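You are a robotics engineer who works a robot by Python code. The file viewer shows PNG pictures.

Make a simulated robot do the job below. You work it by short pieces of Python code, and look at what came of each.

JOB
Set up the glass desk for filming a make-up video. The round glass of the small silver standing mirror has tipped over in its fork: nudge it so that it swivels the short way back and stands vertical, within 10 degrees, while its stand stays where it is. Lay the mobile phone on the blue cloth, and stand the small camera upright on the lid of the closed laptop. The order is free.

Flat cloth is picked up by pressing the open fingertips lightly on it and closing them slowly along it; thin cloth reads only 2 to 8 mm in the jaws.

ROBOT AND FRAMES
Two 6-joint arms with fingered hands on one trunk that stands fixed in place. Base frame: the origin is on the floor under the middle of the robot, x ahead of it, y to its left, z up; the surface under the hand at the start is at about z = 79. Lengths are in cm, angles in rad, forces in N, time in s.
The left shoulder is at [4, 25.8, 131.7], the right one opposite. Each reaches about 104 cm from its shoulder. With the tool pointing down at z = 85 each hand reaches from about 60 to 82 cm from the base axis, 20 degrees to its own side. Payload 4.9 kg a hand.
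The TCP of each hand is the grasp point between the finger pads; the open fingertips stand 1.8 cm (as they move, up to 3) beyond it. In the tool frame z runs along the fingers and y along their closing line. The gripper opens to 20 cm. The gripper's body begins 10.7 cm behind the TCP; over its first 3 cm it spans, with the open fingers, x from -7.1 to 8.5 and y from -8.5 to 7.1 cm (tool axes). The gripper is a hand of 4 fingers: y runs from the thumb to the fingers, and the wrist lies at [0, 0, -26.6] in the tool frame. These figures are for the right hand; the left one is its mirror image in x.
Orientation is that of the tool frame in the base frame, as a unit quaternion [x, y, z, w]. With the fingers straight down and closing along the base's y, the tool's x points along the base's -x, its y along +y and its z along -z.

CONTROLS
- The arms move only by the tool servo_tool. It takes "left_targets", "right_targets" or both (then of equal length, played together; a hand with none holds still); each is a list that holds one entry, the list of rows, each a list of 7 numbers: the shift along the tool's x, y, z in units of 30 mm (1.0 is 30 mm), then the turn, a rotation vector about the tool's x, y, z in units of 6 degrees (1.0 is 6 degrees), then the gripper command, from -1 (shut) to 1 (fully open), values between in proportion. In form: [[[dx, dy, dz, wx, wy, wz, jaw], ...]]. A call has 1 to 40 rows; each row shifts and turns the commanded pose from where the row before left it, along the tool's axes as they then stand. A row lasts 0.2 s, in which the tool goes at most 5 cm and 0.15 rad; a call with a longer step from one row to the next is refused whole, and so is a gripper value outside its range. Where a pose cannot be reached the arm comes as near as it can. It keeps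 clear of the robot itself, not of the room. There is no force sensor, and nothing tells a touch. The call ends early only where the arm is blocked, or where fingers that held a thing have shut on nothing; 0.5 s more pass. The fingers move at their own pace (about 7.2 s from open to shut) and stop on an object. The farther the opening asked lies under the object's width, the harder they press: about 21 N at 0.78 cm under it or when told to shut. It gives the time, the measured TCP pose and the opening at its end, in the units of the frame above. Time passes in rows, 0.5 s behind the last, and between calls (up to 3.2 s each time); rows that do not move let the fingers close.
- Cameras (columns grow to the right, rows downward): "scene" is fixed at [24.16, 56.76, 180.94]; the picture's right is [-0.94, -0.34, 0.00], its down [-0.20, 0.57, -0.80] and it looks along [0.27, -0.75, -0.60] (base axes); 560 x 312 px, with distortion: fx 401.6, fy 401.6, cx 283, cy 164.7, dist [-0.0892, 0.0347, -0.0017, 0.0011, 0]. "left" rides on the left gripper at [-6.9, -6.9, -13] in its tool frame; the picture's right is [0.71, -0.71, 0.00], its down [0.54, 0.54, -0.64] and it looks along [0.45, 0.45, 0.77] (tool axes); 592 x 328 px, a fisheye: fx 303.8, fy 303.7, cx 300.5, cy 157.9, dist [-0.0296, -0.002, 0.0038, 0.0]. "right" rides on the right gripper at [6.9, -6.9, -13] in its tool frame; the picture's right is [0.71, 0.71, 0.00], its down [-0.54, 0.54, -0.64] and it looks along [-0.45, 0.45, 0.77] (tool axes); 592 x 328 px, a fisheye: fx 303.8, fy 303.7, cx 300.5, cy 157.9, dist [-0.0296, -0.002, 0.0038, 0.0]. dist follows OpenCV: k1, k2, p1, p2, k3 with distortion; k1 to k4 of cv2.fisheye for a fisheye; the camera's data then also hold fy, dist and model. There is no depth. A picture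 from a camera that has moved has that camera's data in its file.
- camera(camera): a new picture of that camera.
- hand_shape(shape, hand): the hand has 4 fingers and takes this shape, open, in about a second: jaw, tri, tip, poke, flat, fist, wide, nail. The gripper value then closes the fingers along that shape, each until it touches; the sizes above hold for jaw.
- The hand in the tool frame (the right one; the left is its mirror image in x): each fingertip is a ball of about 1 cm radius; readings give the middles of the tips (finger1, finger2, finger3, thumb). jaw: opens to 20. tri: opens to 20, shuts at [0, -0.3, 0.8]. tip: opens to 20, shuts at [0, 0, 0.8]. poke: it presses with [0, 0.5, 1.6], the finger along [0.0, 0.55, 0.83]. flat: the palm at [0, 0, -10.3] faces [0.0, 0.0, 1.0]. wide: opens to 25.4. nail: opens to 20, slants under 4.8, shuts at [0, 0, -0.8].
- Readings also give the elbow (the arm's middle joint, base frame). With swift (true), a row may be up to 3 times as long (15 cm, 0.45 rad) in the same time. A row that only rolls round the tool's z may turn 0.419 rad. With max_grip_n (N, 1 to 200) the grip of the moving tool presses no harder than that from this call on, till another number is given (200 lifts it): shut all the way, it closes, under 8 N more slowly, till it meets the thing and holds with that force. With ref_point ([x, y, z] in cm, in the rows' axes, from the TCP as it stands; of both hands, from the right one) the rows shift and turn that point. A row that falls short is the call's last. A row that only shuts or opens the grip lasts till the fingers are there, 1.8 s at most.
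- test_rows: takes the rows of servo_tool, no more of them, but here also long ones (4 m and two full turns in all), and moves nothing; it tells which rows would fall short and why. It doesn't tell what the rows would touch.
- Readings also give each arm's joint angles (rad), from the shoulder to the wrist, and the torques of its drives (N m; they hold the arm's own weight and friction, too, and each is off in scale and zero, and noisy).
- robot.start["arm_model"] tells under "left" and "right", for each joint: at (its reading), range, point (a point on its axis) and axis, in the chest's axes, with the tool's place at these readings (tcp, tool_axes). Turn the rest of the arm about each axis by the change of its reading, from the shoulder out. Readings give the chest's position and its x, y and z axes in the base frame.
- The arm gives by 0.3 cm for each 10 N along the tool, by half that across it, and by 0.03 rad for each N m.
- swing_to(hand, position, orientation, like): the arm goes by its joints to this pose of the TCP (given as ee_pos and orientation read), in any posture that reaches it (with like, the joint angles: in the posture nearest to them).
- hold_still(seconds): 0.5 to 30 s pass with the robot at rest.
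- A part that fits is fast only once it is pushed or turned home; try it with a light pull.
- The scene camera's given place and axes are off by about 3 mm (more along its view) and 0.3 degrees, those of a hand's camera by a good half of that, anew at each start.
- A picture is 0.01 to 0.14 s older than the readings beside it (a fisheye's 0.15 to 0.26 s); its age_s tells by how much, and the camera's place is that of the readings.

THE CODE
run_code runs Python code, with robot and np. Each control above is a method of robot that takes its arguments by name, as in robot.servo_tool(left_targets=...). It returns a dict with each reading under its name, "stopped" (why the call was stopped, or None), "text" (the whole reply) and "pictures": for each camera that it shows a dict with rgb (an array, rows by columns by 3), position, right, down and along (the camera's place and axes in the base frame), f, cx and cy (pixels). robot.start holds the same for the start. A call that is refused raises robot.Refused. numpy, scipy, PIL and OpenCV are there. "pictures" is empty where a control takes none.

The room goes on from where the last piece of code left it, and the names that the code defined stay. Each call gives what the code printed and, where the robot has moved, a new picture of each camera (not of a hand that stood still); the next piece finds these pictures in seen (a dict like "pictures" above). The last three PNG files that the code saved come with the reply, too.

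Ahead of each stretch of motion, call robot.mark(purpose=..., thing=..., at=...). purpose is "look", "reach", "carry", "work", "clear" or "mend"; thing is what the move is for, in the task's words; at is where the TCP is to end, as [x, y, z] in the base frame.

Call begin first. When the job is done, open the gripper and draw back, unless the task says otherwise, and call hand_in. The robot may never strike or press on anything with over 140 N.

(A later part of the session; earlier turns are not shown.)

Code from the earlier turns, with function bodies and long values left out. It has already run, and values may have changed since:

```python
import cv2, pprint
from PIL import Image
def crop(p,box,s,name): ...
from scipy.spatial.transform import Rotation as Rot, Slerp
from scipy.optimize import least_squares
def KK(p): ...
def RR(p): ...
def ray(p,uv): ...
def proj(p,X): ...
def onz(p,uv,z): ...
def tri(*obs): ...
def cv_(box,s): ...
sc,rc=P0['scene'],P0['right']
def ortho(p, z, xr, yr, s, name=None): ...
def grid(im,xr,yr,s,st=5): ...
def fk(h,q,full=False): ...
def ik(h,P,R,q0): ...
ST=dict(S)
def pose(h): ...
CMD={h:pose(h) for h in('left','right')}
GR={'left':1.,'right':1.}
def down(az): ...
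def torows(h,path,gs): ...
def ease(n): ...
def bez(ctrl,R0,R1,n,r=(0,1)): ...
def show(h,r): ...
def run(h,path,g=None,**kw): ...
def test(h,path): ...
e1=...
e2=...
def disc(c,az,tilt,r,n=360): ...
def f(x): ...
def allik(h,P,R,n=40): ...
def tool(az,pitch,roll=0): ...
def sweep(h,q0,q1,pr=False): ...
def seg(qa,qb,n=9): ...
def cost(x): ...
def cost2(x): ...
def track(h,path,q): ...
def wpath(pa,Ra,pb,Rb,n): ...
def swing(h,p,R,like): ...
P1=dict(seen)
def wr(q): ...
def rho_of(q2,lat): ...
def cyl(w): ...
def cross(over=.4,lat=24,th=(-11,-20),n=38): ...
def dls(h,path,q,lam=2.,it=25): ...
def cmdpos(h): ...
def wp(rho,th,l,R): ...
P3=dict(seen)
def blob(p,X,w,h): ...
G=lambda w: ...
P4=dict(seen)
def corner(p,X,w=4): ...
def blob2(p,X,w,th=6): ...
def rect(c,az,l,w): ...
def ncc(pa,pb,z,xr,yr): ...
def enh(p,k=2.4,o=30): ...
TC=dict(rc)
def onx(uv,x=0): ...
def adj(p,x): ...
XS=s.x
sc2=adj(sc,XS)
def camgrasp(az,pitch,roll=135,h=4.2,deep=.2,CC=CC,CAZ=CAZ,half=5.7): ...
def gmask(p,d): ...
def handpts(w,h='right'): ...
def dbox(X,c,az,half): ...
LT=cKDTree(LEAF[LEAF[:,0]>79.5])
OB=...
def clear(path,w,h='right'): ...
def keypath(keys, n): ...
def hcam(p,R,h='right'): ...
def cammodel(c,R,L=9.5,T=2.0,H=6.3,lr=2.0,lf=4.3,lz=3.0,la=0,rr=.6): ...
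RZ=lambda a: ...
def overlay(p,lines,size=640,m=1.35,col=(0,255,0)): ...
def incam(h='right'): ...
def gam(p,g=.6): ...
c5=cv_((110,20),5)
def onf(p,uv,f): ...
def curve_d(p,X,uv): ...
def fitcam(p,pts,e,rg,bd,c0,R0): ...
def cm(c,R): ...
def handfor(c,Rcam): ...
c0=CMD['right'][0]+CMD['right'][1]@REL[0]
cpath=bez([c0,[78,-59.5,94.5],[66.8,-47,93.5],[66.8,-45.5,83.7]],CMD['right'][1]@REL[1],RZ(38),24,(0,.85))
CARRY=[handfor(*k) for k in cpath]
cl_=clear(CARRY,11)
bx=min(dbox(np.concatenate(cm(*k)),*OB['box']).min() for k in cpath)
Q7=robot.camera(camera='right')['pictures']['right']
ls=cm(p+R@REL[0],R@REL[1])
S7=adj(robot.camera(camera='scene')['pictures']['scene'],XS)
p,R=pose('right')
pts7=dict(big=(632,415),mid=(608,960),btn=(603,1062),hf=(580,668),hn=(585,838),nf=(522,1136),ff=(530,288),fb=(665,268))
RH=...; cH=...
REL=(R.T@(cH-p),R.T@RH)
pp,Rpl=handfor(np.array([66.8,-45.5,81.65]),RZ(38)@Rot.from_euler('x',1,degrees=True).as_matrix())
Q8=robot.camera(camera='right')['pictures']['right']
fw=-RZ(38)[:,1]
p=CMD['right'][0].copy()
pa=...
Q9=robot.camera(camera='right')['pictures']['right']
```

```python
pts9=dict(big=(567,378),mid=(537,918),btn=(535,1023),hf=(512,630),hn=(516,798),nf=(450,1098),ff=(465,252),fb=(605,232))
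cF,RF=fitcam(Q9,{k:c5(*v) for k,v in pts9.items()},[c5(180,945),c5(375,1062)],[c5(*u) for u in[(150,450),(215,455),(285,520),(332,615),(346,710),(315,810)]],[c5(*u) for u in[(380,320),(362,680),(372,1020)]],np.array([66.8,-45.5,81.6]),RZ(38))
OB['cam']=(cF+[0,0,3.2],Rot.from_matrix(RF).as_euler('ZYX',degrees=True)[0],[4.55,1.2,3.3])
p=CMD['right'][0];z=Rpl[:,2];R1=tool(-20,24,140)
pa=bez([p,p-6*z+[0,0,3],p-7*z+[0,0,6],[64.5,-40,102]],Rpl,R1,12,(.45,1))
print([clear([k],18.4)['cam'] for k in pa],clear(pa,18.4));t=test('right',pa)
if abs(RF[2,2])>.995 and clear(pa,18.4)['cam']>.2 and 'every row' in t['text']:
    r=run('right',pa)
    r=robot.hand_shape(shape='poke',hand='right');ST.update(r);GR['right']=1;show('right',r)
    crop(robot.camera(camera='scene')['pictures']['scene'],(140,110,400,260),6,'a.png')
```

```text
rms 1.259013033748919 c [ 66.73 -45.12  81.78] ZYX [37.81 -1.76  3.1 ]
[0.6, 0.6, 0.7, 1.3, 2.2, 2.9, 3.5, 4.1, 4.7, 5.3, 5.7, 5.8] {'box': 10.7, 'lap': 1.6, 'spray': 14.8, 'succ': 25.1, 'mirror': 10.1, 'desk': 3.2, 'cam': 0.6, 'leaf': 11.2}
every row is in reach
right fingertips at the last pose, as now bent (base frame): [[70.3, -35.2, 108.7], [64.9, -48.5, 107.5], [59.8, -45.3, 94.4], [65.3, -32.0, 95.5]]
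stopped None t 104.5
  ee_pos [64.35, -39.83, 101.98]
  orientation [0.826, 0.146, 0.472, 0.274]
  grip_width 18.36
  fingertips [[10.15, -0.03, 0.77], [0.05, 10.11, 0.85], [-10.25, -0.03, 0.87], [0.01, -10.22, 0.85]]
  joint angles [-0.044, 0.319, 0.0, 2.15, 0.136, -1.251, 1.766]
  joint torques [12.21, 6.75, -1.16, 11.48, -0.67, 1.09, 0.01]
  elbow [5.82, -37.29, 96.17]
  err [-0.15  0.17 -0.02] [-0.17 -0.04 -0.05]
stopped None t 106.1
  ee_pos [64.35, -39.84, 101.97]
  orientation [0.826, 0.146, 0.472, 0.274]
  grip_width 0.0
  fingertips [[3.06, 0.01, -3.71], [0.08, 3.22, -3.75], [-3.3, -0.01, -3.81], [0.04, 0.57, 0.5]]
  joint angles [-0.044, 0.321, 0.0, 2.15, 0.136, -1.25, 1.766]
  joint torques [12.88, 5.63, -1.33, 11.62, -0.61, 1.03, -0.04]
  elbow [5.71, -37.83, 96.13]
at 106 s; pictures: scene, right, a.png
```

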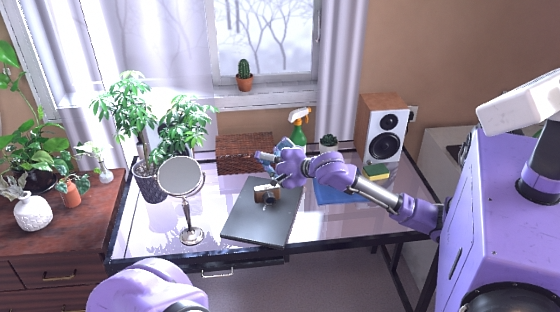

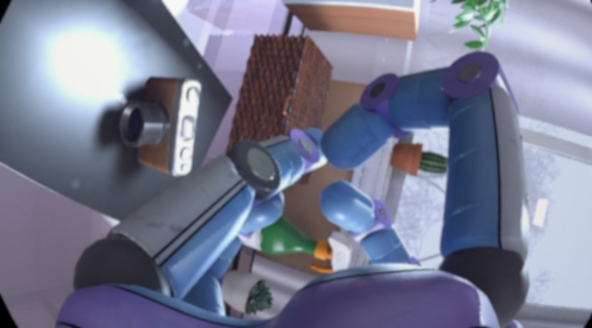

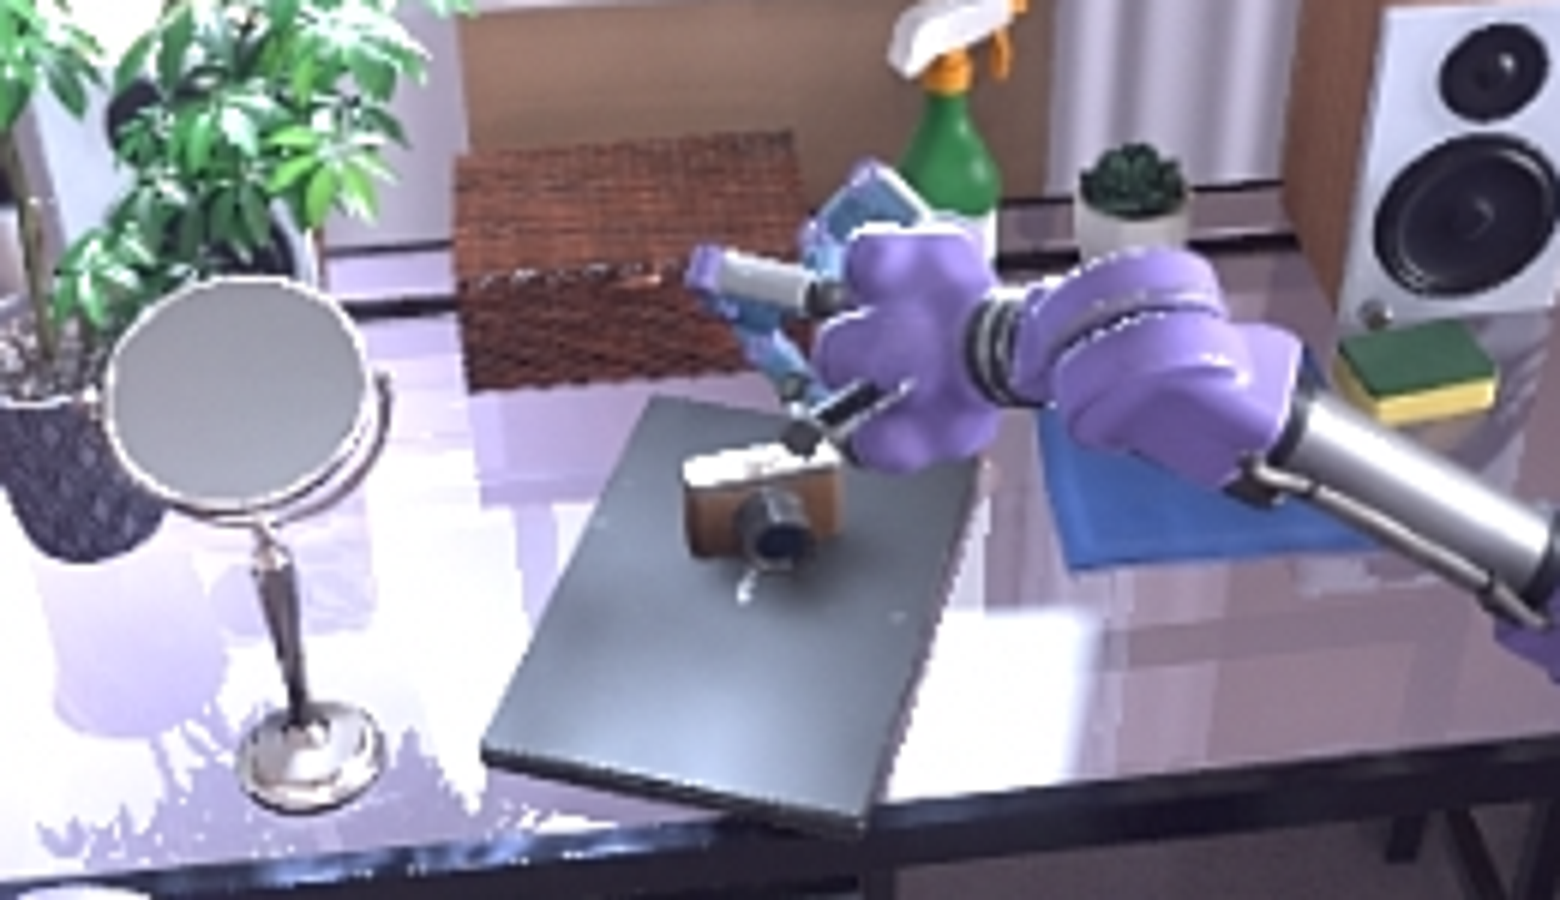

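```python
a=cv_((145,145),10); b=cv_((280,155),10);c1=cv_((0,0),3);c3=cv_((130,30),5);c4=cv_((100,0),4)
pn=tri((sc2,a(585,280)),(rc,b(368,775)))[0];pf=tri((sc2,a(98,308)),(rc,b(418,1118)))[0];print(pn,pf,(pn+pf)/2,np.degrees(np.arctan2(*(pf-pn)[1::-1])))
print('base',tri((sc2,a(470,912)),(rc,b(357,183)),(P1['right'],c1(1064,505)),(P3['right'],c3(1040,950)),(P4['right'],c4(887,1012))))
def ell(p,e,D):
    uv=proj(p,D).astype('float32');return [cv2.pointPolygonTest(uv,tuple(map(float,k)),True) for k in e]
s=least_squares(lambda x:ell(sc2,e1,disc(x[:3],*x[3:],2000))+ell(rc,e2,disc(x[:3],*x[3:],2000)),[85.2,-21.9,106,.5,1.1,6.4],diff_step=1e-3);print(s.x,np.degrees(s.x[3:5]),np.std(s.fun))
MC=np.array([85.15,-22.05,105.95]);MAZ=28.5;MU=RZ(MAZ)[:,0];MF=RZ(MAZ)[:,1];Z=np.array([0,0,1.])
def DN(t): t=np.radians(t);return np.sin(t)*MF-np.cos(t)*Z,np.cos(t)*MF+np.sin(t)*Z
def ball(t,rho=4.8,off=1.5): D,N=DN(t);return MC+rho*D+off*N
TIP=np.array([0,.2,.7])
def chain(ch,n=5): ch=np.array(ch,float);return np.concatenate([np.linspace(ch[i],ch[i+1],n) for i in range(len(ch)-1)])
cu=chain([(5,-11.7),(9.1,-6.2),(5.9,-3.3),(3.2,-3.75)])
HP_=np.concatenate([np.c_[cu[:,0]*d[0],cu[:,0]*d[1],cu[:,1]] for d in((1,0),(0,1),(-1,0))]+[chain([(0,-5,-11.7),(0,-3.2,-5),(0,-1.3,-1.7)])])
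uu=np.linspace(0,np.pi,40)[:,None];FORK=np.r_[MC+7.3*(np.cos(uu)*MU-np.sin(uu)*Z),MC-np.linspace(7,26,20)[:,None]*Z]
def mclear(p,R,t):
    X=p+HP_@R.T;D,N=DN(t);Y=X-MC;n=np.abs(Y@N)-.55;rr=np.hypot(Y@MU,Y@D)-6.6
    dg=np.hypot(np.maximum(n,0),np.maximum(rr,0))-1.25;df=np.linalg.norm(X[:,None]-FORK,axis=2).min(1)-1.25-.5
    return dg[:45].min(),dg[45:].min(),df.min()
qn=np.array(ST['right_joint angles'])
for az in(-15,-8,0):
  for pt in(15,30):
    for ro in(140,170):
        R=tool(az,pt,ro);cs_=np.array([mclear(ball(t)-R@TIP,R,t) for t in(66,44,22,0)]).min(0);q,e=ik('right',ball(58,off=2)-R@TIP,R,qn);q2,e2_=ik('right',ball(66,off=5)-R@TIP,R,qn)
        print(az,pt,ro,cs_,q,round(e,2),round(q2[1],2))
```

```text
[ 78.62 -25.28 106.  ] [ 91.63 -18.72 106.45] [ 85.12 -22.   106.23] 26.755872245451744
base (array([ 84.96, -21.99,  79.15]), [array([0.49, 0.83]), array([0.15, 0.41]), array([-0.53, -0.16]), array([0.39, 1.22]), array([-1.87, -0.55])])
[ 84.92 -21.85 106.36   0.53   1.15   6.47] [30.52 65.69] 0.3472701870401384
-15 15 140 [-1.25  0.64 -0.48] [ 0.35 -0.39  0.    1.58 -0.59 -0.79  1.47] 0.0 -0.4
-15 15 170 [-1.08  1.21 -1.49] [ 0.36 -0.39  0.    1.58 -0.59 -0.79  1.99] 0.0 -0.4
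-15 30 140 [-1.25  1.14  1.04] [ 0.49 -0.37  0.    1.57 -0.29 -1.23  1.48] 0.0 -0.4
-15 30 170 [-1.25  1.65 -0.97] [ 0.49 -0.37  0.    1.57 -0.29 -1.23  2.  ] 0.0 -0.4
-8 15 140 [-1.25  0.55 -0.28] [ 0.34 -0.33  0.    1.64 -0.32 -0.78  1.25] 0.0 -0.38
-8 15 170 [-1.25  1.15 -1.12] [ 0.34 -0.33  0.    1.64 -0.32 -0.78  1.77] 0.0 -0.38
-8 30 140 [-1.25  1.07  1.01] [ 0.47 -0.31  0.    1.62 -0.1  -1.23  1.34] 0.0 -0.35
-8 30 170 [-1.25  1.61 -1.44] [ 0.48 -0.31  0.    1.61 -0.1  -1.23  1.86] 0.0 -0.35
0 15 140 [-1.25  0.43  0.41] [ 0.33 -0.23  0.    1.67  0.   -0.8   1.04] 0.0 -0.28
0 15 170 [-1.25  1.07 -1.23] [ 0.33 -0.24  0.    1.67  0.   -0.8   1.57] 0.0 -0.29
0 30 140 [-1.25  0.96  0.3 ] [ 0.47 -0.23  0.    1.65  0.13 -1.25  1.2 ] 0.0 -0.27
0 30 170 [-1.25  1.55 -0.54] [ 0.47 -0.23  0.    1.65  0.13 -1.25  1.72] 0.0 -0.27
at 106 s; pictures: none, as the robot has not moved
```

```python
out={}
for t in(66,33,0):
    L_=[]
    for az in range(-35,15,5):
      for pt in range(-10,65,10):
        R0_=tool(az,pt,90);q,e=ik('right',ball(t,5.2,2 if t else 1.5)-R0_@TIP,R0_,[.4,-.3,0,1.6,-.3,-1,.8])
        if e>.01 or q[1]<-.385: continue
        for ro in range(0,200,15):
            R=tool(az,pt,ro);c_=mclear(ball(t,5.2)-R@TIP,R,t);L_.append((round(min(c_),2),az,pt,ro,np.array(c_),q))
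    L_.sort(key=lambda k:-k[0]);out[t]=L_;print(t)
    for k in L_[:5]+[k for k in L_ if k[3]>=120][:4]: print('  ',*k)
```

```text
66
   2.35 -35 60 195 [2.59 2.35 4.48] [ 0.95 -0.29  0.    1.09  0.14 -2.03  1.33]
   2.33 -30 60 180 [2.35 2.33 3.35] [ 0.92 -0.28  0.    1.14  0.17 -2.01  1.23]
   2.32 -35 50 195 [2.42 2.32 4.66] [ 0.82 -0.36  0.    1.22 -0.15 -1.83  1.22]
   2.31 -35 60 180 [2.56 2.31 3.76] [ 0.95 -0.29  0.    1.09  0.14 -2.03  1.33]
   2.29 -30 60 195 [2.29 2.38 3.96] [ 0.92 -0.28  0.    1.14  0.17 -2.01  1.23]
   2.35 -35 60 195 [2.59 2.35 4.48] [ 0.95 -0.29  0.    1.09  0.14 -2.03  1.33]
   2.33 -30 60 180 [2.35 2.33 3.35] [ 0.92 -0.28  0.    1.14  0.17 -2.01  1.23]
   2.32 -35 50 195 [2.42 2.32 4.66] [ 0.82 -0.36  0.    1.22 -0.15 -1.83  1.22]
   2.31 -35 60 180 [2.56 2.31 3.76] [ 0.95 -0.29  0.    1.09  0.14 -2.03  1.33]
33
   1.83 -30 40 120 [1.83 2.24 4.07] [ 0.65 -0.38  0.    1.34 -0.37 -1.51  1.02]
   1.66 -25 40 120 [1.66 2.17 3.47] [ 0.62 -0.36  0.    1.39 -0.3  -1.48  0.9 ]
   1.61 -30 -10 195 [1.61 2.06 2.83] [ 0.41 -0.38  0.    1.12 -1.99 -0.82  2.01]
   1.54 -15 10 135 [1.6  1.54 2.33] [ 0.31 -0.36  0.    1.52 -0.77 -0.61  0.71]
   1.51 -35 50 105 [1.51 2.33 3.31] [ 0.8  -0.33  0.    1.19 -0.16 -1.76  1.21]
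   1.83 -30 40 120 [1.83 2.24 4.07] [ 0.65 -0.38  0.    1.34 -0.37 -1.51  1.02]
   1.66 -25 40 120 [1.66 2.17 3.47] [ 0.62 -0.36  0.    1.39 -0.3  -1.48  0.9 ]
   1.61 -30 -10 195 [1.61 2.06 2.83] [ 0.41 -0.38  0.    1.12 -1.99 -0.82  2.01]
   1.54 -15 10 135 [1.6  1.54 2.33] [ 0.31 -0.36  0.    1.52 -0.77 -0.61  0.71]
0
   2.05 -35 -10 135 [2.05 2.12 2.19] [ 0.51 -0.33  0.    0.94 -1.92 -0.98  2.12]
   2.01 -35 0 120 [2.01 2.18 2.28] [ 0.48 -0.36  0.    1.1  -1.62 -0.9   1.76]
   1.96 -35 -10 120 [2.72 1.96 2.01] [ 0.51 -0.33  0.    0.94 -1.92 -0.98  2.12]
   1.93 -30 -10 120 [2.3  1.93 1.96] [ 0.45 -0.31  0.    1.04 -1.97 -0.83  2.08]
   1.8 -35 -10 105 [2.38 1.8  1.8 ] [ 0.51 -0.33  0.    0.94 -1.92 -0.98  2.12]
   2.05 -35 -10 135 [2.05 2.12 2.19] [ 0.51 -0.33  0.    0.94 -1.92 -0.98  2.12]
   2.01 -35 0 120 [2.01 2.18 2.28] [ 0.48 -0.36  0.    1.1  -1.62 -0.9   1.76]
   1.96 -35 -10 120 [2.72 1.96 2.01] [ 0.51 -0.33  0.    0.94 -1.92 -0.98  2.12]
   1.93 -30 -10 120 [2.3  1.93 1.96] [ 0.45 -0.31  0.    1.04 -1.97 -0.83  2.08]
at 106 s; pictures: none, as the robot has not moved
```

```python
MC=np.array([85.05,-22.05,106.05])
def att(t): u=np.clip(t/66,-.15,1);return tool(-26+10*u,3+37*u,120+18*u)
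def pk(t,off=1.5,rho=5.1): R=att(t);return ball(t,rho,off)-R@TIP,R
for t in(66,55,44,33,22,11,0,-5): print(t,np.array(mclear(*pk(t),t)),ik('right',*pk(t),[.4,-.3,0,1.6,-.3,-1,.8]))
ppre,Rpre=pk(66,4.0)
pa=bez([CMD['right'][0],[66,-24,110],ppre+[-7,3,5],ppre],CMD['right'][1],Rpre,18)
print(min(min(mclear(*k,66)) for k in pa),dls('right',pa,ST['right_joint angles'])[::3]);t=test('right',pa+[pk(t) for t in np.linspace(66,-4,15)])
```

```text
66 [1.67 1.5  5.02] (array([ 0.61, -0.34,  0.  ,  1.5 , -0.13, -1.51,  1.55]), np.float64(5.502160281373985e-14))
55 [1.65 1.6  4.41] (array([ 0.53, -0.37,  0.  ,  1.52, -0.29, -1.32,  1.48]), np.float64(1.0353536720248298e-12))
44 [1.69 1.7  3.85] (array([ 0.47, -0.39,  0.  ,  1.52, -0.46, -1.13,  1.44]), np.float64(3.482120229455485e-13))
33 [1.75 1.8  3.34] (array([ 0.42, -0.39,  0.  ,  1.49, -0.64, -0.96,  1.45]), np.float64(7.471445943296568e-15))
22 [1.72 1.92 2.91] (array([ 0.39, -0.38,  0.  ,  1.45, -0.86, -0.81,  1.54]), np.float64(1.1012651119531027e-13))
11 [1.37 2.03 2.33] (array([ 0.38, -0.37,  0.  ,  1.38, -1.12, -0.71,  1.71]), np.float64(3.07457007462875e-14))
0 [1.09 2.14 1.7 ] (array([ 0.39, -0.34,  0.  ,  1.29, -1.43, -0.66,  1.96]), np.float64(1.523974074870887e-12))
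-5 [0.97 2.19 1.41] (array([ 0.4 , -0.33,  0.  ,  1.24, -1.56, -0.67,  2.08]), np.float64(1.709698850460489e-14))
3.2366886078799473 [[ -0.04   0.31   0.     2.15   0.14  -1.26   1.76   0.    64.52 -39.74 102.13]
 [  0.03   0.12   0.     2.17   0.12  -1.36   1.62   0.    65.05 -35.91 103.99]
 [  0.16  -0.23   0.     2.14  -0.02  -1.47   1.41   0.    66.83 -29.05 107.04]
 [  0.3   -0.4    0.     2.02  -0.19  -1.51   1.33   3.02  69.95 -22.42 109.46]
 [  0.47  -0.4    0.     1.8   -0.24  -1.57   1.43   5.84  75.15 -16.92 110.39]
 [  0.61  -0.39   0.     1.56  -0.15  -1.57   1.54   0.    80.57 -15.9  108.58]]
right hand would fall short: row 7, 8, 9, 10, 11, 12, 13, 14 (row 7: the arm would meet the robot's body; short by 1.6 cm and 0.017 rad; no clear posture reaches the last pose from here; it does with the tool turned by [0.07, 0.122, 0.506] rad about the base axes)
right fingertips at the last pose, as now bent (base frame): [[81.8, -16.7, 102.0], [79.8, -20.4, 103.4], [79.3, -21.6, 99.0], [84.2, -21.2, 101.1]]
at 106 s; pictures: scene
```

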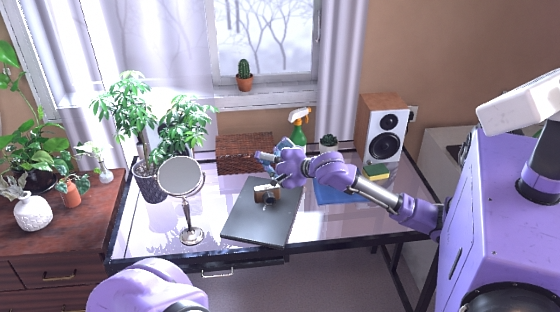

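```python
def att(t): u=np.clip(t/66,-.15,1);return tool(-24+13*u,3+39*u,120+18*u)
ppre,Rpre=pk(66,4.0);print([np.round(min(mclear(*pk(t),t)),1) for t in(66,44,22,0,-5)])
pa=keypath([(0,*CMD['right'][0],-20,24,140),(.42,70.5,-29.5,108,-7,33,139),(.8,78,-19.5,110.3,-5,40,138),(1,*ppre,-11,42,138)],20)
print(min(min(mclear(*k,66)) for k in pa),min(np.linalg.norm(p+R@TIP-FORK,axis=1).min() for p,R in pa),min(LT.query(p+HP_@R.T)[0].min() for p,R in pa));print(dls('right',pa,ST['right_joint angles'])[::3]);t=test('right',pa+[pk(t) for t in np.linspace(66,-4,15)])
if 'every row' in t['text'] and min(min(mclear(*k,66)) for k in pa)>1.5:
    robot.mark(purpose='reach',thing='round glass of the standing mirror',at=[float(v) for v in pk(66)[0]])
    r=run('right',pa,1)
    M1=robot.camera(camera='right')['pictures']['right'];SM1=adj(robot.camera(camera='scene')['pictures']['scene'],XS)
    def mlines(t,c=None,off=.5,r=6.45):
        c=MC if c is None else c;return [disc(c+off*DN(t)[1],np.radians(MAZ),np.radians(t),r,90),FORK[:40]-MC+c,FORK[40:]-MC+c]
    Image.fromarray(np.hstack([overlay(M1,mlines(66),900,1.15),overlay(SM1,mlines(66),900,1.3)])).save('b.png')
```

```text
[np.float64(1.4), np.float64(1.4), np.float64(1.5), np.float64(0.9), np.float64(0.8)]
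2.9736113512110487 5.188270573052217 5.429460637145804
[[ -0.04   0.32   0.     2.15   0.15  -1.25   1.76   0.    64.58 -39.84 102.12]
 [  0.03   0.29   0.     2.15   0.27  -1.34   1.66   0.    65.81 -37.39 103.9 ]
 [  0.19   0.16   0.     2.11   0.42  -1.53   1.51   0.    68.57 -32.56 106.75]
 [  0.35  -0.04   0.     2.01   0.38  -1.67   1.42   0.    71.94 -27.34 108.68]
 [  0.5   -0.2    0.     1.84   0.27  -1.73   1.38   0.    76.04 -21.78 110.07]
 [  0.61  -0.28   0.     1.66   0.14  -1.69   1.42   0.    79.67 -17.82 109.67]
 [  0.64  -0.32   0.     1.55   0.02  -1.63   1.49   0.    81.37 -16.35 108.12]]
right hand would fall short: row 15, 16, 17, 18, 19, 23, 24, 25, 26, 27, 28, 29, 30, 31, 32, 33, 34, 35 (row 15: the arm would meet the robot's body; short by 1.5 cm and 0.017 rad; no clear posture reaches the last pose from here; it does with the tool turned by [0.07, 0.122, 0.506] rad about the base axes)
right fingertips at the last pose, as now bent (base frame): [[81.6, -16.8, 102.1], [79.8, -20.5, 103.4], [79.3, -21.8, 99.0], [84.2, -21.2, 101.1]]
at 106 s; pictures: scene
```

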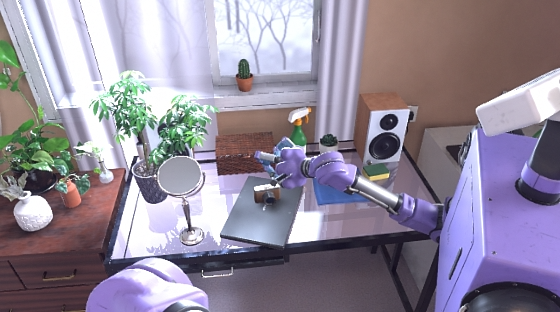

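```python
Qp=robot.camera(camera='right')['pictures']['right']
def ony(uv,y): d=ray(TC,uv);return TC['position']+d*(y+6.9)/d[1]
print('finger1 middle joint',ony((470,72),-1.25),'end joint',ony((378,90),-1.15))
KN=np.array([-9.15,0,-6.2]);KR=1.15
PALM=np.array([[5*d[0],5*d[1],-13.5,3.2] for d in((1,0),(0,1),(-1,0),(0,-1))]+[[0,0,-16,5.5],[0,0,-26.6,6.5],[7.3,-7.3,-13.8,2.2],[0,.5,.6,1.3]])
ALL=np.r_[np.c_[HP_,np.full(len(HP_),1.2)],PALM];OTH=ALL[np.linalg.norm(ALL[:,:3]-KN,axis=1)>3]
def mc2(p,R,t,H=OTH):
    X=p+H[:,:3]@R.T;D,N=DN(t);Y=X-MC;n=np.abs(Y@N)-.55;rr=np.hypot(Y@MU,Y@D)-6.6
    return round(float((np.hypot(np.maximum(n,0),np.maximum(rr,0))-H[:,3]).min()),1),round(float((np.linalg.norm(X[:,None]-FORK,axis=2).min(1)-H[:,3]-.5).min()),1)
def att(t): u=np.clip(t/66,-.15,1);return tool(23,6+8*u,97+48*u)
def pk(t,gap=0,rho=5.0): R=att(t);return ball(t,rho,.5+KR+gap)-R@KN,R
for t in(66,44,22,0,-5): print(t,mc2(*pk(t),t),pk(t)[0],ik('right',*pk(t),[.4,-.1,0,1.6,.5,-1,.8]))
ppre,Rpre=pk(66,1.8);print(ppre)
pa=keypath([(0,*CMD['right'][0],-20,24,140),(.33,69,-28,108,2,20,141),(.66,76,-17.5,113,18,16,143),(1,*ppre,23,14,145)],20)
print(np.min([mc2(*k,66,ALL) for k in pa],0),min((LT.query(p+ALL[:,:3]@R.T)[0]-ALL[:,3]).min() for p,R in pa));print(dls('right',pa,ST['right_joint angles'])[::3]);t=test('right',pa+[pk(t) for t in np.linspace(66,-6,15)])
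for i in(8,10,12): print(i,proj(hcam(*pa[i]),[pn,pf,MC+6.5*DN(66)[0],MC-6.5*DN(66)[0]]).round())
```

```text
finger1 middle joint [ 8.34 -1.25 -5.5 ] end joint [ 5.34 -1.15 -2.8 ]
66 (1.7, 5.8) [ 87.71  -9.56 111.3 ] (array([ 0.58, -0.14,  0.  ,  1.46,  0.65, -0.94,  0.72]), np.float64(1.1772836242782979e-13))
44 (1.8, 5.1) [ 86.69  -8.59 108.03] (array([ 0.51, -0.16,  0.  ,  1.45,  0.67, -0.81,  0.32]), np.float64(1.2620999188675772e-13))
22 (2.0, 4.2) [ 86.27  -8.7  104.63] (array([ 0.45, -0.15,  0.  ,  1.41,  0.76, -0.68, -0.12]), np.float64(3.374730587239517e-14))
0 (2.1, 2.7) [ 86.5   -9.79 101.51] (array([ 0.43, -0.12,  0.  ,  1.33,  0.94, -0.56, -0.62]), np.float64(6.210597326763649e-14))
-5 (2.1, 2.2) [ 86.63 -10.15 100.88] (array([ 0.43, -0.11,  0.  ,  1.31,  0.99, -0.53, -0.75]), np.float64(6.72105209510676e-14))
[ 87.36  -8.91 112.94]
[1.7 4.1] 5.74275678890911
[[ -0.04   0.32   0.     2.15   0.14  -1.24   1.76   0.    64.57 -39.74 102.13]
 [ -0.01   0.28   0.     2.17   0.23  -1.2    1.6    0.    65.7  -35.95 104.05]
 [  0.08   0.18   0.     2.15   0.42  -1.18   1.32   0.    68.51 -29.03 107.5 ]
 [  0.21   0.07   0.     2.06   0.6   -1.2    1.1    0.    72.22 -22.35 111.27]
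 [  0.35  -0.04   0.     1.9    0.67  -1.18   0.93   0.    77.08 -16.38 113.  ]
 [  0.49  -0.13   0.     1.65   0.65  -1.07   0.81   0.    83.31 -11.37 112.98]
 [  0.58  -0.16   0.     1.49   0.63  -0.98   0.76   0.    87.09  -9.06 112.94]]
every row is in reach
right fingertips at the last pose, as now bent (base frame): [[82.1, -8.9, 101.1], [83.5, -11.8, 104.2], [84.5, -14.8, 100.8], [87.1, -10.1, 101.2]]
8 [[287.  98.]
 [329.   4.]
 [266.  -7.]
 [344.  86.]]
10 [[249. 170.]
 [300.  64.]
 [231.  60.]
 [313. 149.]]
12 [[228. 238.]
 [284. 115.]
 [207. 121.]
 [297. 206.]]
at 106 s; pictures: scene
```

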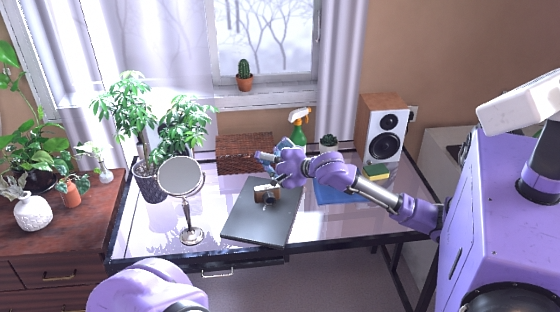

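```python
KN=np.array([-8.4,0,-5.45]);KR=1.0
cu=chain([(5,-11.6),(8.4,-5.45),(5.3,-2.6),(3.2,-3.75)])
HP_=np.concatenate([np.c_[cu[:,0]*d[0],cu[:,0]*d[1],cu[:,1]] for d in((1,0),(0,1),(-1,0))]+[chain([(0,-5,-11.7),(0,-3.2,-5),(0,-1.3,-1.7)])])
ALL=np.r_[np.c_[HP_,np.full(len(HP_),1.1)],PALM];OTH=ALL[np.linalg.norm(ALL[:,:3]-KN,axis=1)>3]
ppre,Rpre=pk(66,1.8);print([mc2(*pk(t),t,OTH) for t in(66,33,0,-6)])
PV_=(np.array([70.3,-25.6,109.2]),tool(5,19,141))
pa=keypath([(0,*CMD['right'][0],-20,24,140),(1,*PV_[0],5,19,141)],11)
pb=keypath([(0,*PV_[0],5,19,141),(.42,76,-17.8,112.6,18,16,143),(1,*ppre,23,14,145)],13)
cl_=np.min([mc2(*k,66,ALL) for k in pa+pb],0);print(cl_);t=test('right',pa+pb+[pk(t) for t in np.linspace(66,-6,15)])
if 'every row' in t['text'] and cl_.min()>1.4:
    robot.mark(purpose='reach',thing='round glass of the standing mirror',at=[float(v) for v in pk(66)[0]])
    r=run('right',pa,1)
    M1=robot.camera(camera='right')['pictures']['right'];SM1=adj(robot.camera(camera='scene')['pictures']['scene'],XS)
    def mlines(t,c=None,off=.5,r=6.45):
        c=MC if c is None else c;return [disc(c+off*DN(t)[1],np.radians(MAZ),np.radians(t),r,90),FORK[:40]-MC+c,FORK[40:]-MC+c]
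    Image.fromarray(np.hstack([overlay(M1,mlines(66),900,1.15),overlay(SM1,mlines(66),900,1.3)])).save('b.png');crop(M1,(170,0,370,170),7,'a.png')
```

```text
[(1.5, 5.2), (1.8, 4.0), (1.8, 2.1), (1.8, 1.7)]
[1.6 4.1]
every row is in reach
right fingertips at the last pose, as now bent (base frame): [[81.8, -10.1, 101.1], [83.2, -12.9, 104.2], [84.2, -15.9, 100.8], [86.9, -11.2, 101.2]]
stopped None t 108.8
  ee_pos [70.08, -25.55, 109.13]
  orientation [0.754, 0.304, 0.557, 0.172]
  grip_width 0.0
  fingertips [[3.44, 0.0, -3.9], [-0.01, 3.39, -3.85], [-3.53, 0.06, -3.89], [-0.03, 0.0, 0.78]]
  joint angles [0.131, 0.101, 0.0, 2.121, 0.471, -1.18, 1.196]
  joint torques [15.48, 1.28, -1.11, 10.98, 0.03, 1.57, -0.08]
  elbow [12.06, -29.55, 95.3]
  err [-0.22  0.05 -0.07] [-0.09 -0.29 -0.16]
at 109 s; pictures: scene, right, b.png, a.png
```

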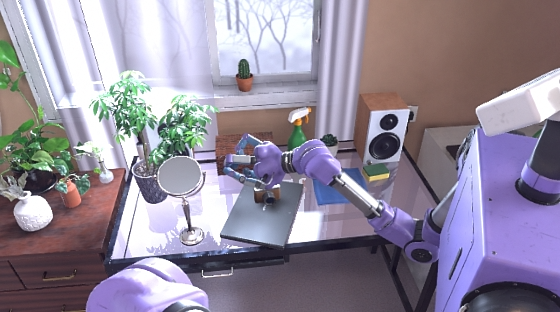

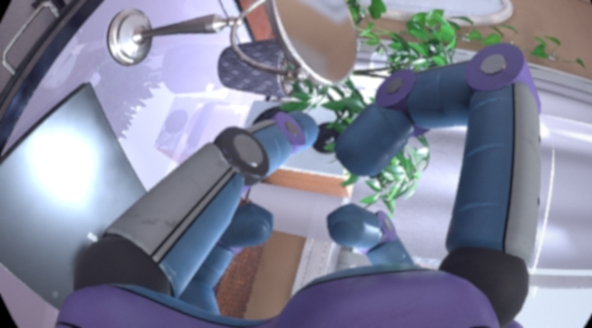

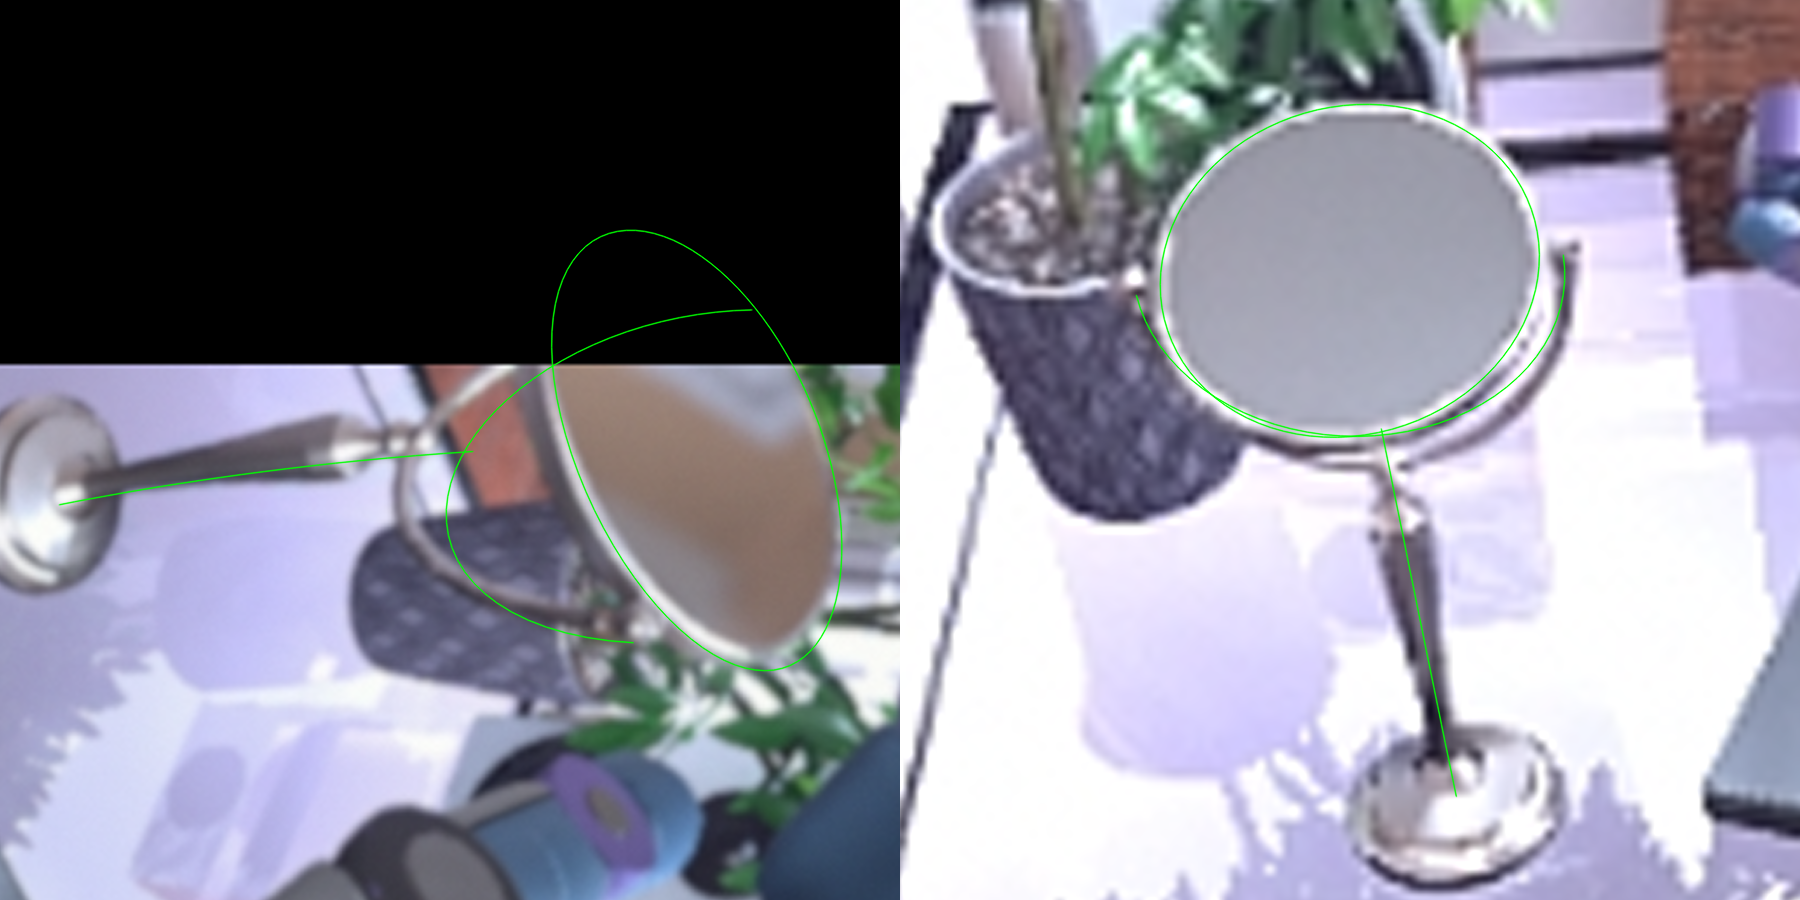

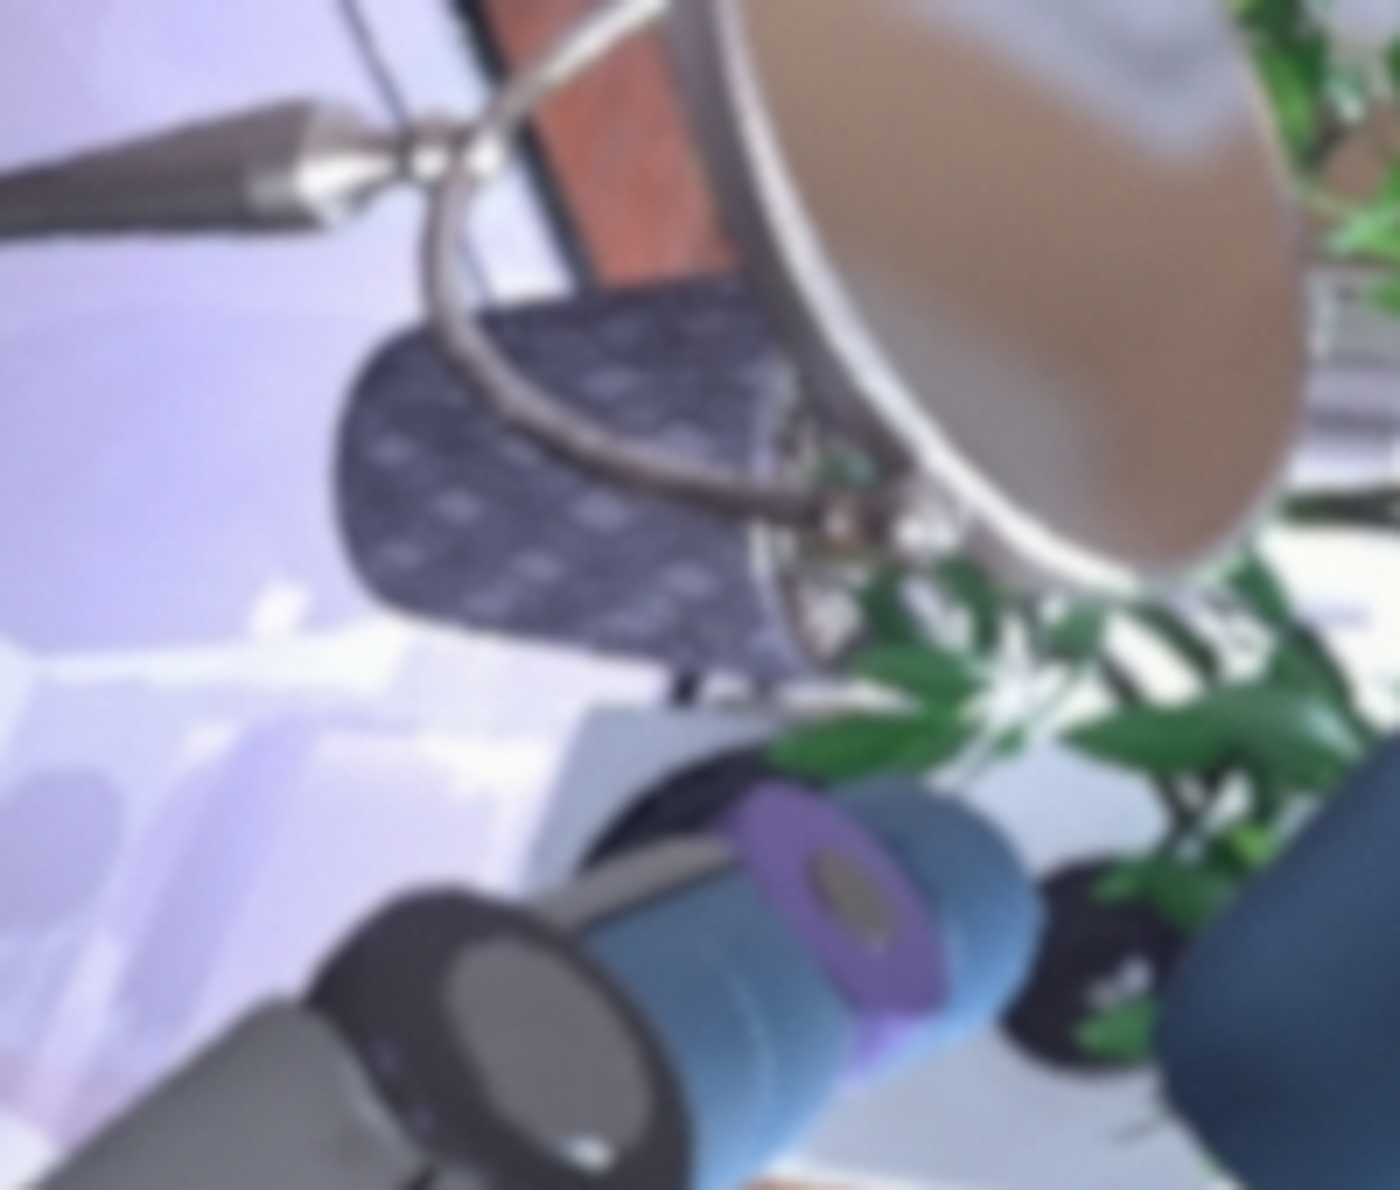

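```python
c7m=cv_((170,0),7)
print('knuckle',ony((493,63),-1.15),ony((396,88),-1.05))
print('piv',tri((sc2,a(585,280)),(rc,b(368,775)),(M1,c7m(920,528))))
print('neck',tri((sc2,a(405,590)),(rc,b(376,570)),(M1,c7m(305,168))))
print('base',tri((rc,b(357,183)),(P1['right'],c1(1064,505)),(P4['right'],c4(887,1012)),(M1,(129,37.5))))
e3=[c7m(*u) for u in[(718,5),(745,130),(800,280),(880,410),(960,500),(1050,570),(1150,600),(1240,560),(1295,460),(1313,340),(1298,200),(1228,5)]]
s=least_squares(lambda x:np.r_[ell(sc2,e1,disc(x[:3],*x[3:],2000)),ell(rc,e2,disc(x[:3],*x[3:],2000)),.5*np.array(ell(M1,e3,disc(x[:3],*x[3:],2000)))],[85.2,-21.9,106,.5,1.1,6.4],diff_step=1e-3);print(s.x,np.degrees(s.x[3:5]),np.std(s.fun))
```

```text
knuckle [ 9.12 -1.15 -5.7 ] [ 5.99 -1.05 -3.32]
piv (array([ 78.62, -25.21, 106.1 ]), [array([0.27, 0.56]), array([-0.17,  1.37]), array([-1.48,  1.2 ])])
neck (array([ 85.06, -21.88,  94.12]), [array([-0.03,  0.93]), array([0.4, 0.9]), array([0.47, 2.88])])
base (array([ 85.13, -21.73,  78.97]), [array([0.74, 0.6 ]), array([ 0.2 , -0.42]), array([-0.87, -0.59]), array([0.07, 1.03])])
[ 84.96 -21.78 106.33   0.54   1.15   6.43] [30.68 65.64] 0.38959713985875977
at 109 s; pictures: none, as the robot has not moved
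```

```python
FORK=FORK-MC;MC=np.array([85.08,-21.87,105.95]);FORK=FORK+MC;MAZ=29.;MU=RZ(MAZ)[:,0];MF=RZ(MAZ)[:,1]
KN=np.array([-9.1,0,-5.7]);KR=1.05
cu=chain([(5,-11.6),(9.1,-5.7),(6,-3.2),(3.45,-3.9)])
HP_=np.concatenate([np.c_[cu[:,0]*d[0],cu[:,0]*d[1],cu[:,1]] for d in((1,0),(0,1),(-1,0))]+[chain([(0,-5,-11.7),(0,-3.4,-5),(0,-1.6,-1.6)])])
ALL=np.r_[np.c_[HP_,np.full(len(HP_),1.1)],PALM];OTH=ALL[np.linalg.norm(ALL[:,:3]-KN,axis=1)>3]
pb=keypath([(0,*PV_[0],5,19,141),(.36,76,-17.5,112.8,18,16,143),(.78,*(pk(66,2.2)[0]-2*MU),23,14,145),(1,*pk(66,.6)[0],23,14,145)],16)
print([mc2(*k,66,ALL)[0] for k in pb]);st=[pk(t) for t in np.linspace(69,30,13)];t=test('right',pb+st)
assert 'every row' in t['text'] and min(mc2(*k,66,ALL)[0] for k in pb[:12])>1.2
r=run('right',pb,1)
robot.mark(purpose='work',thing='round glass of the standing mirror',at=[float(v) for v in pk(0)[0]])
r=run('right',st,1)
M2=robot.camera(camera='right')['pictures']['right'];SM2=adj(robot.camera(camera='scene')['pictures']['scene'],XS)
Image.fromarray(np.hstack([overlay(M2,mlines(30),900,1.15),overlay(SM2,mlines(30),900,1.3)])).save('b.png')
```

```text
[7.3, 7.0, 6.6, 6.6, 7.0, 6.0, 4.8, 3.7, 2.5, 2.1, 2.1, 1.9, 1.4, 0.9, 0.6, 0.5]
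every row is in reach
right fingertips at the last pose, as now bent (base frame): [[81.5, -7.4, 107.8], [83.5, -11.5, 109.2], [83.4, -13.1, 104.5], [86.7, -8.4, 105.4]]
stopped None t 112.3
  ee_pos [87.2, -9.43, 111.61]
  orientation [0.689, 0.381, 0.613, 0.064]
  grip_width 0.0
  fingertips [[3.44, 0.0, -3.9], [-0.01, 3.39, -3.85], [-3.53, 0.06, -3.89], [-0.03, 0.0, 0.78]]
  joint angles [0.569, -0.145, 0.0, 1.484, 0.641, -0.953, 0.738]
  joint torques [26.86, -4.73, -1.12, 12.77, 0.57, 1.62, -0.1]
  elbow [26.63, -20.38, 102.1]
  err [ 0.05  0.01 -0.12] [ 0.13 -0.06 -0.04]
stopped None t 115.4
  ee_pos [85.84, -8.72, 105.6]
  orientation [0.568, 0.511, 0.61, 0.211]
  grip_width 0.0
  fingertips [[3.44, 0.0, -3.9], [-0.01, 3.39, -3.85], [-3.4, -0.01, -3.86], [-0.03, 0.0, 0.78]]
  joint angles [0.454, -0.152, 0.0, 1.452, 0.716, -0.728, 0.052]
  joint torques [24.12, -4.17, -1.38, 13.74, 0.62, 1.52, -0.04]
  elbow [23.01, -19.96, 100.1]
  err [-0.11 -0.03 -0.17] [ 0.12  0.03 -0.13]
at 115 s; pictures: scene, right, b.png
```

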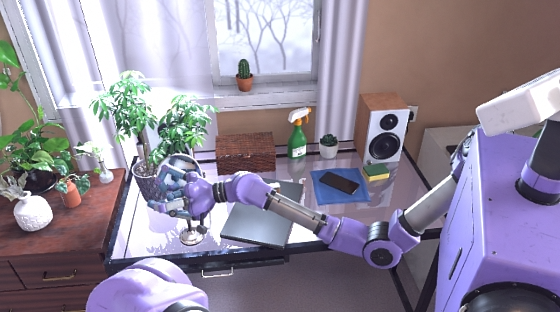

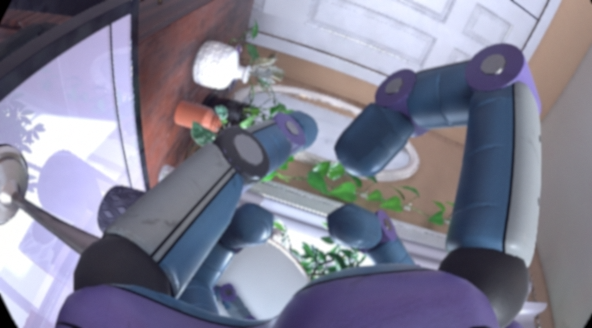

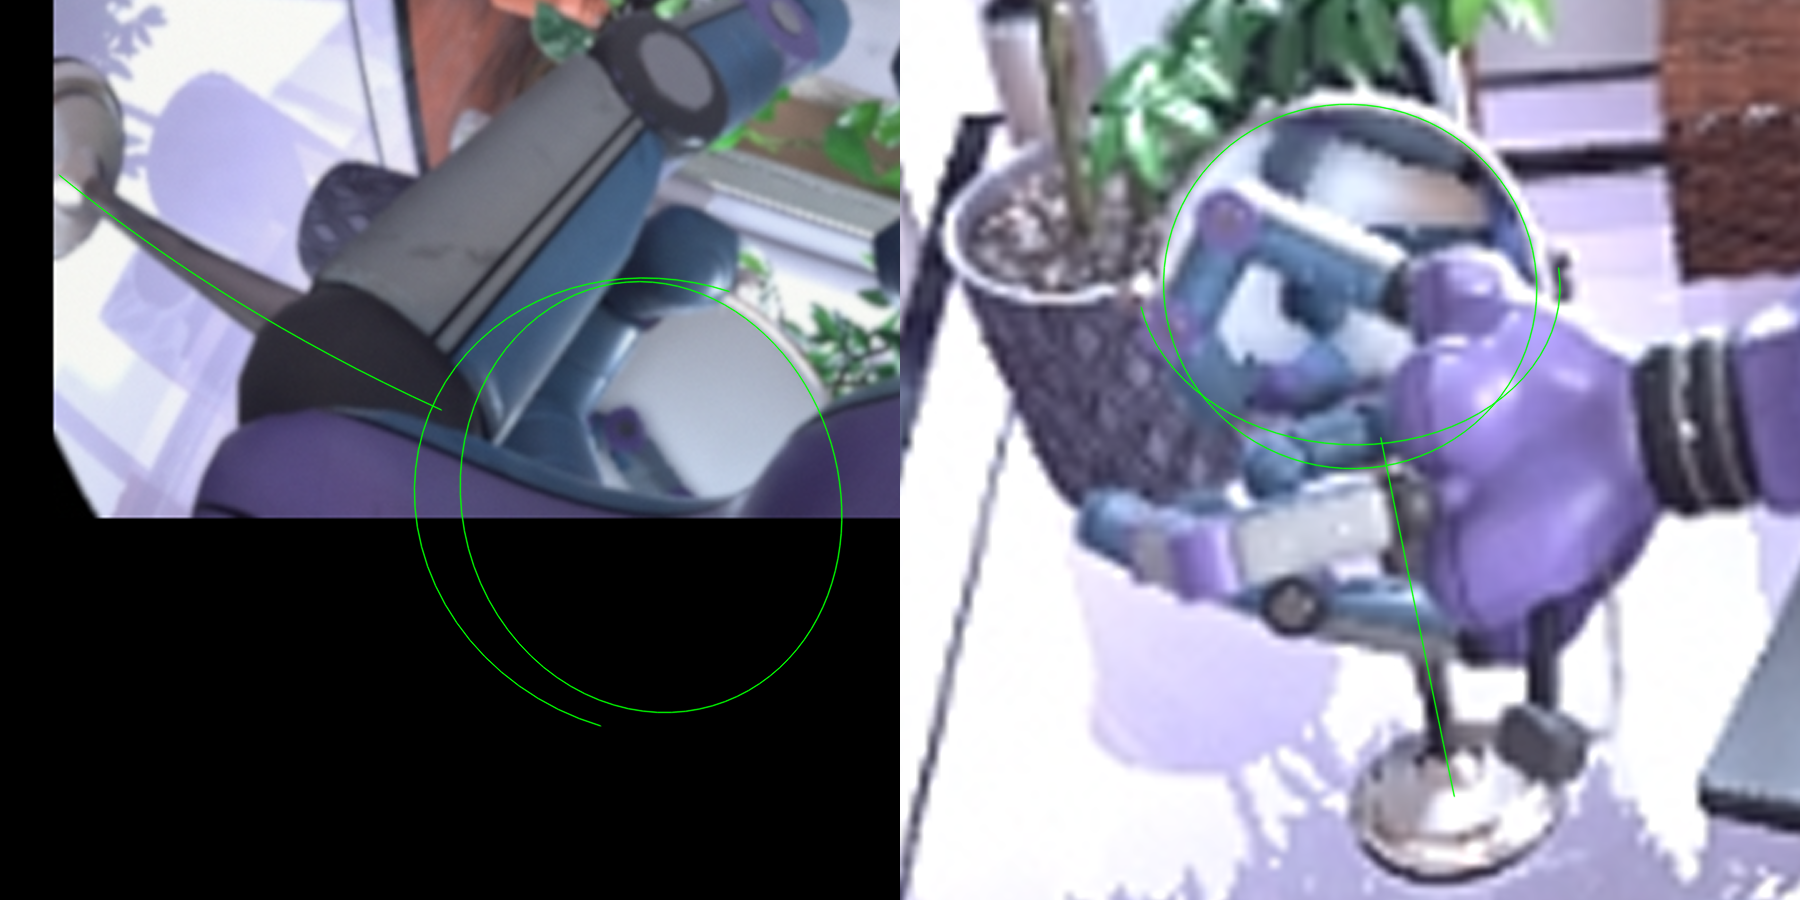

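```python
def refl(p,t,X,off=.5):
    D,N=DN(t);return proj(p,X-2*((X-MC)@N-off)*N)[0]
p,R=pose('right');X=p+R@[-1.15,9.1,-5.7]
for t in(22,26,30,34,38): print(t,refl(M2,t,X),refl(M2,t,X,.2),(p+R@KN-MC)@DN(t)[1])
crop(M2,(180,200,330,328),7,'a.png')
crop(SM1,(145,145,225,255),9,'b.png');i1=np.array(Image.open('b.png'));crop(SM2,(145,145,225,255),9,'b.png');Image.fromarray(np.hstack([i1,np.array(Image.open('b.png'))])).save('b.png')
```

```text
22 [259.12 323.9 ] [256.26 324.26] 2.2062058496914756
26 [246.2 320.3] [243.21 320.53] 1.857294166480587
30 [233.5  316.11] [230.38 316.21] 1.4993339327851622
34 [221.11 311.36] [217.84 311.33] 1.134069094881726
38 [209.12 306.09] [205.7  305.92] 0.7632791863442548
at 115 s; pictures: a.png, b.png
```

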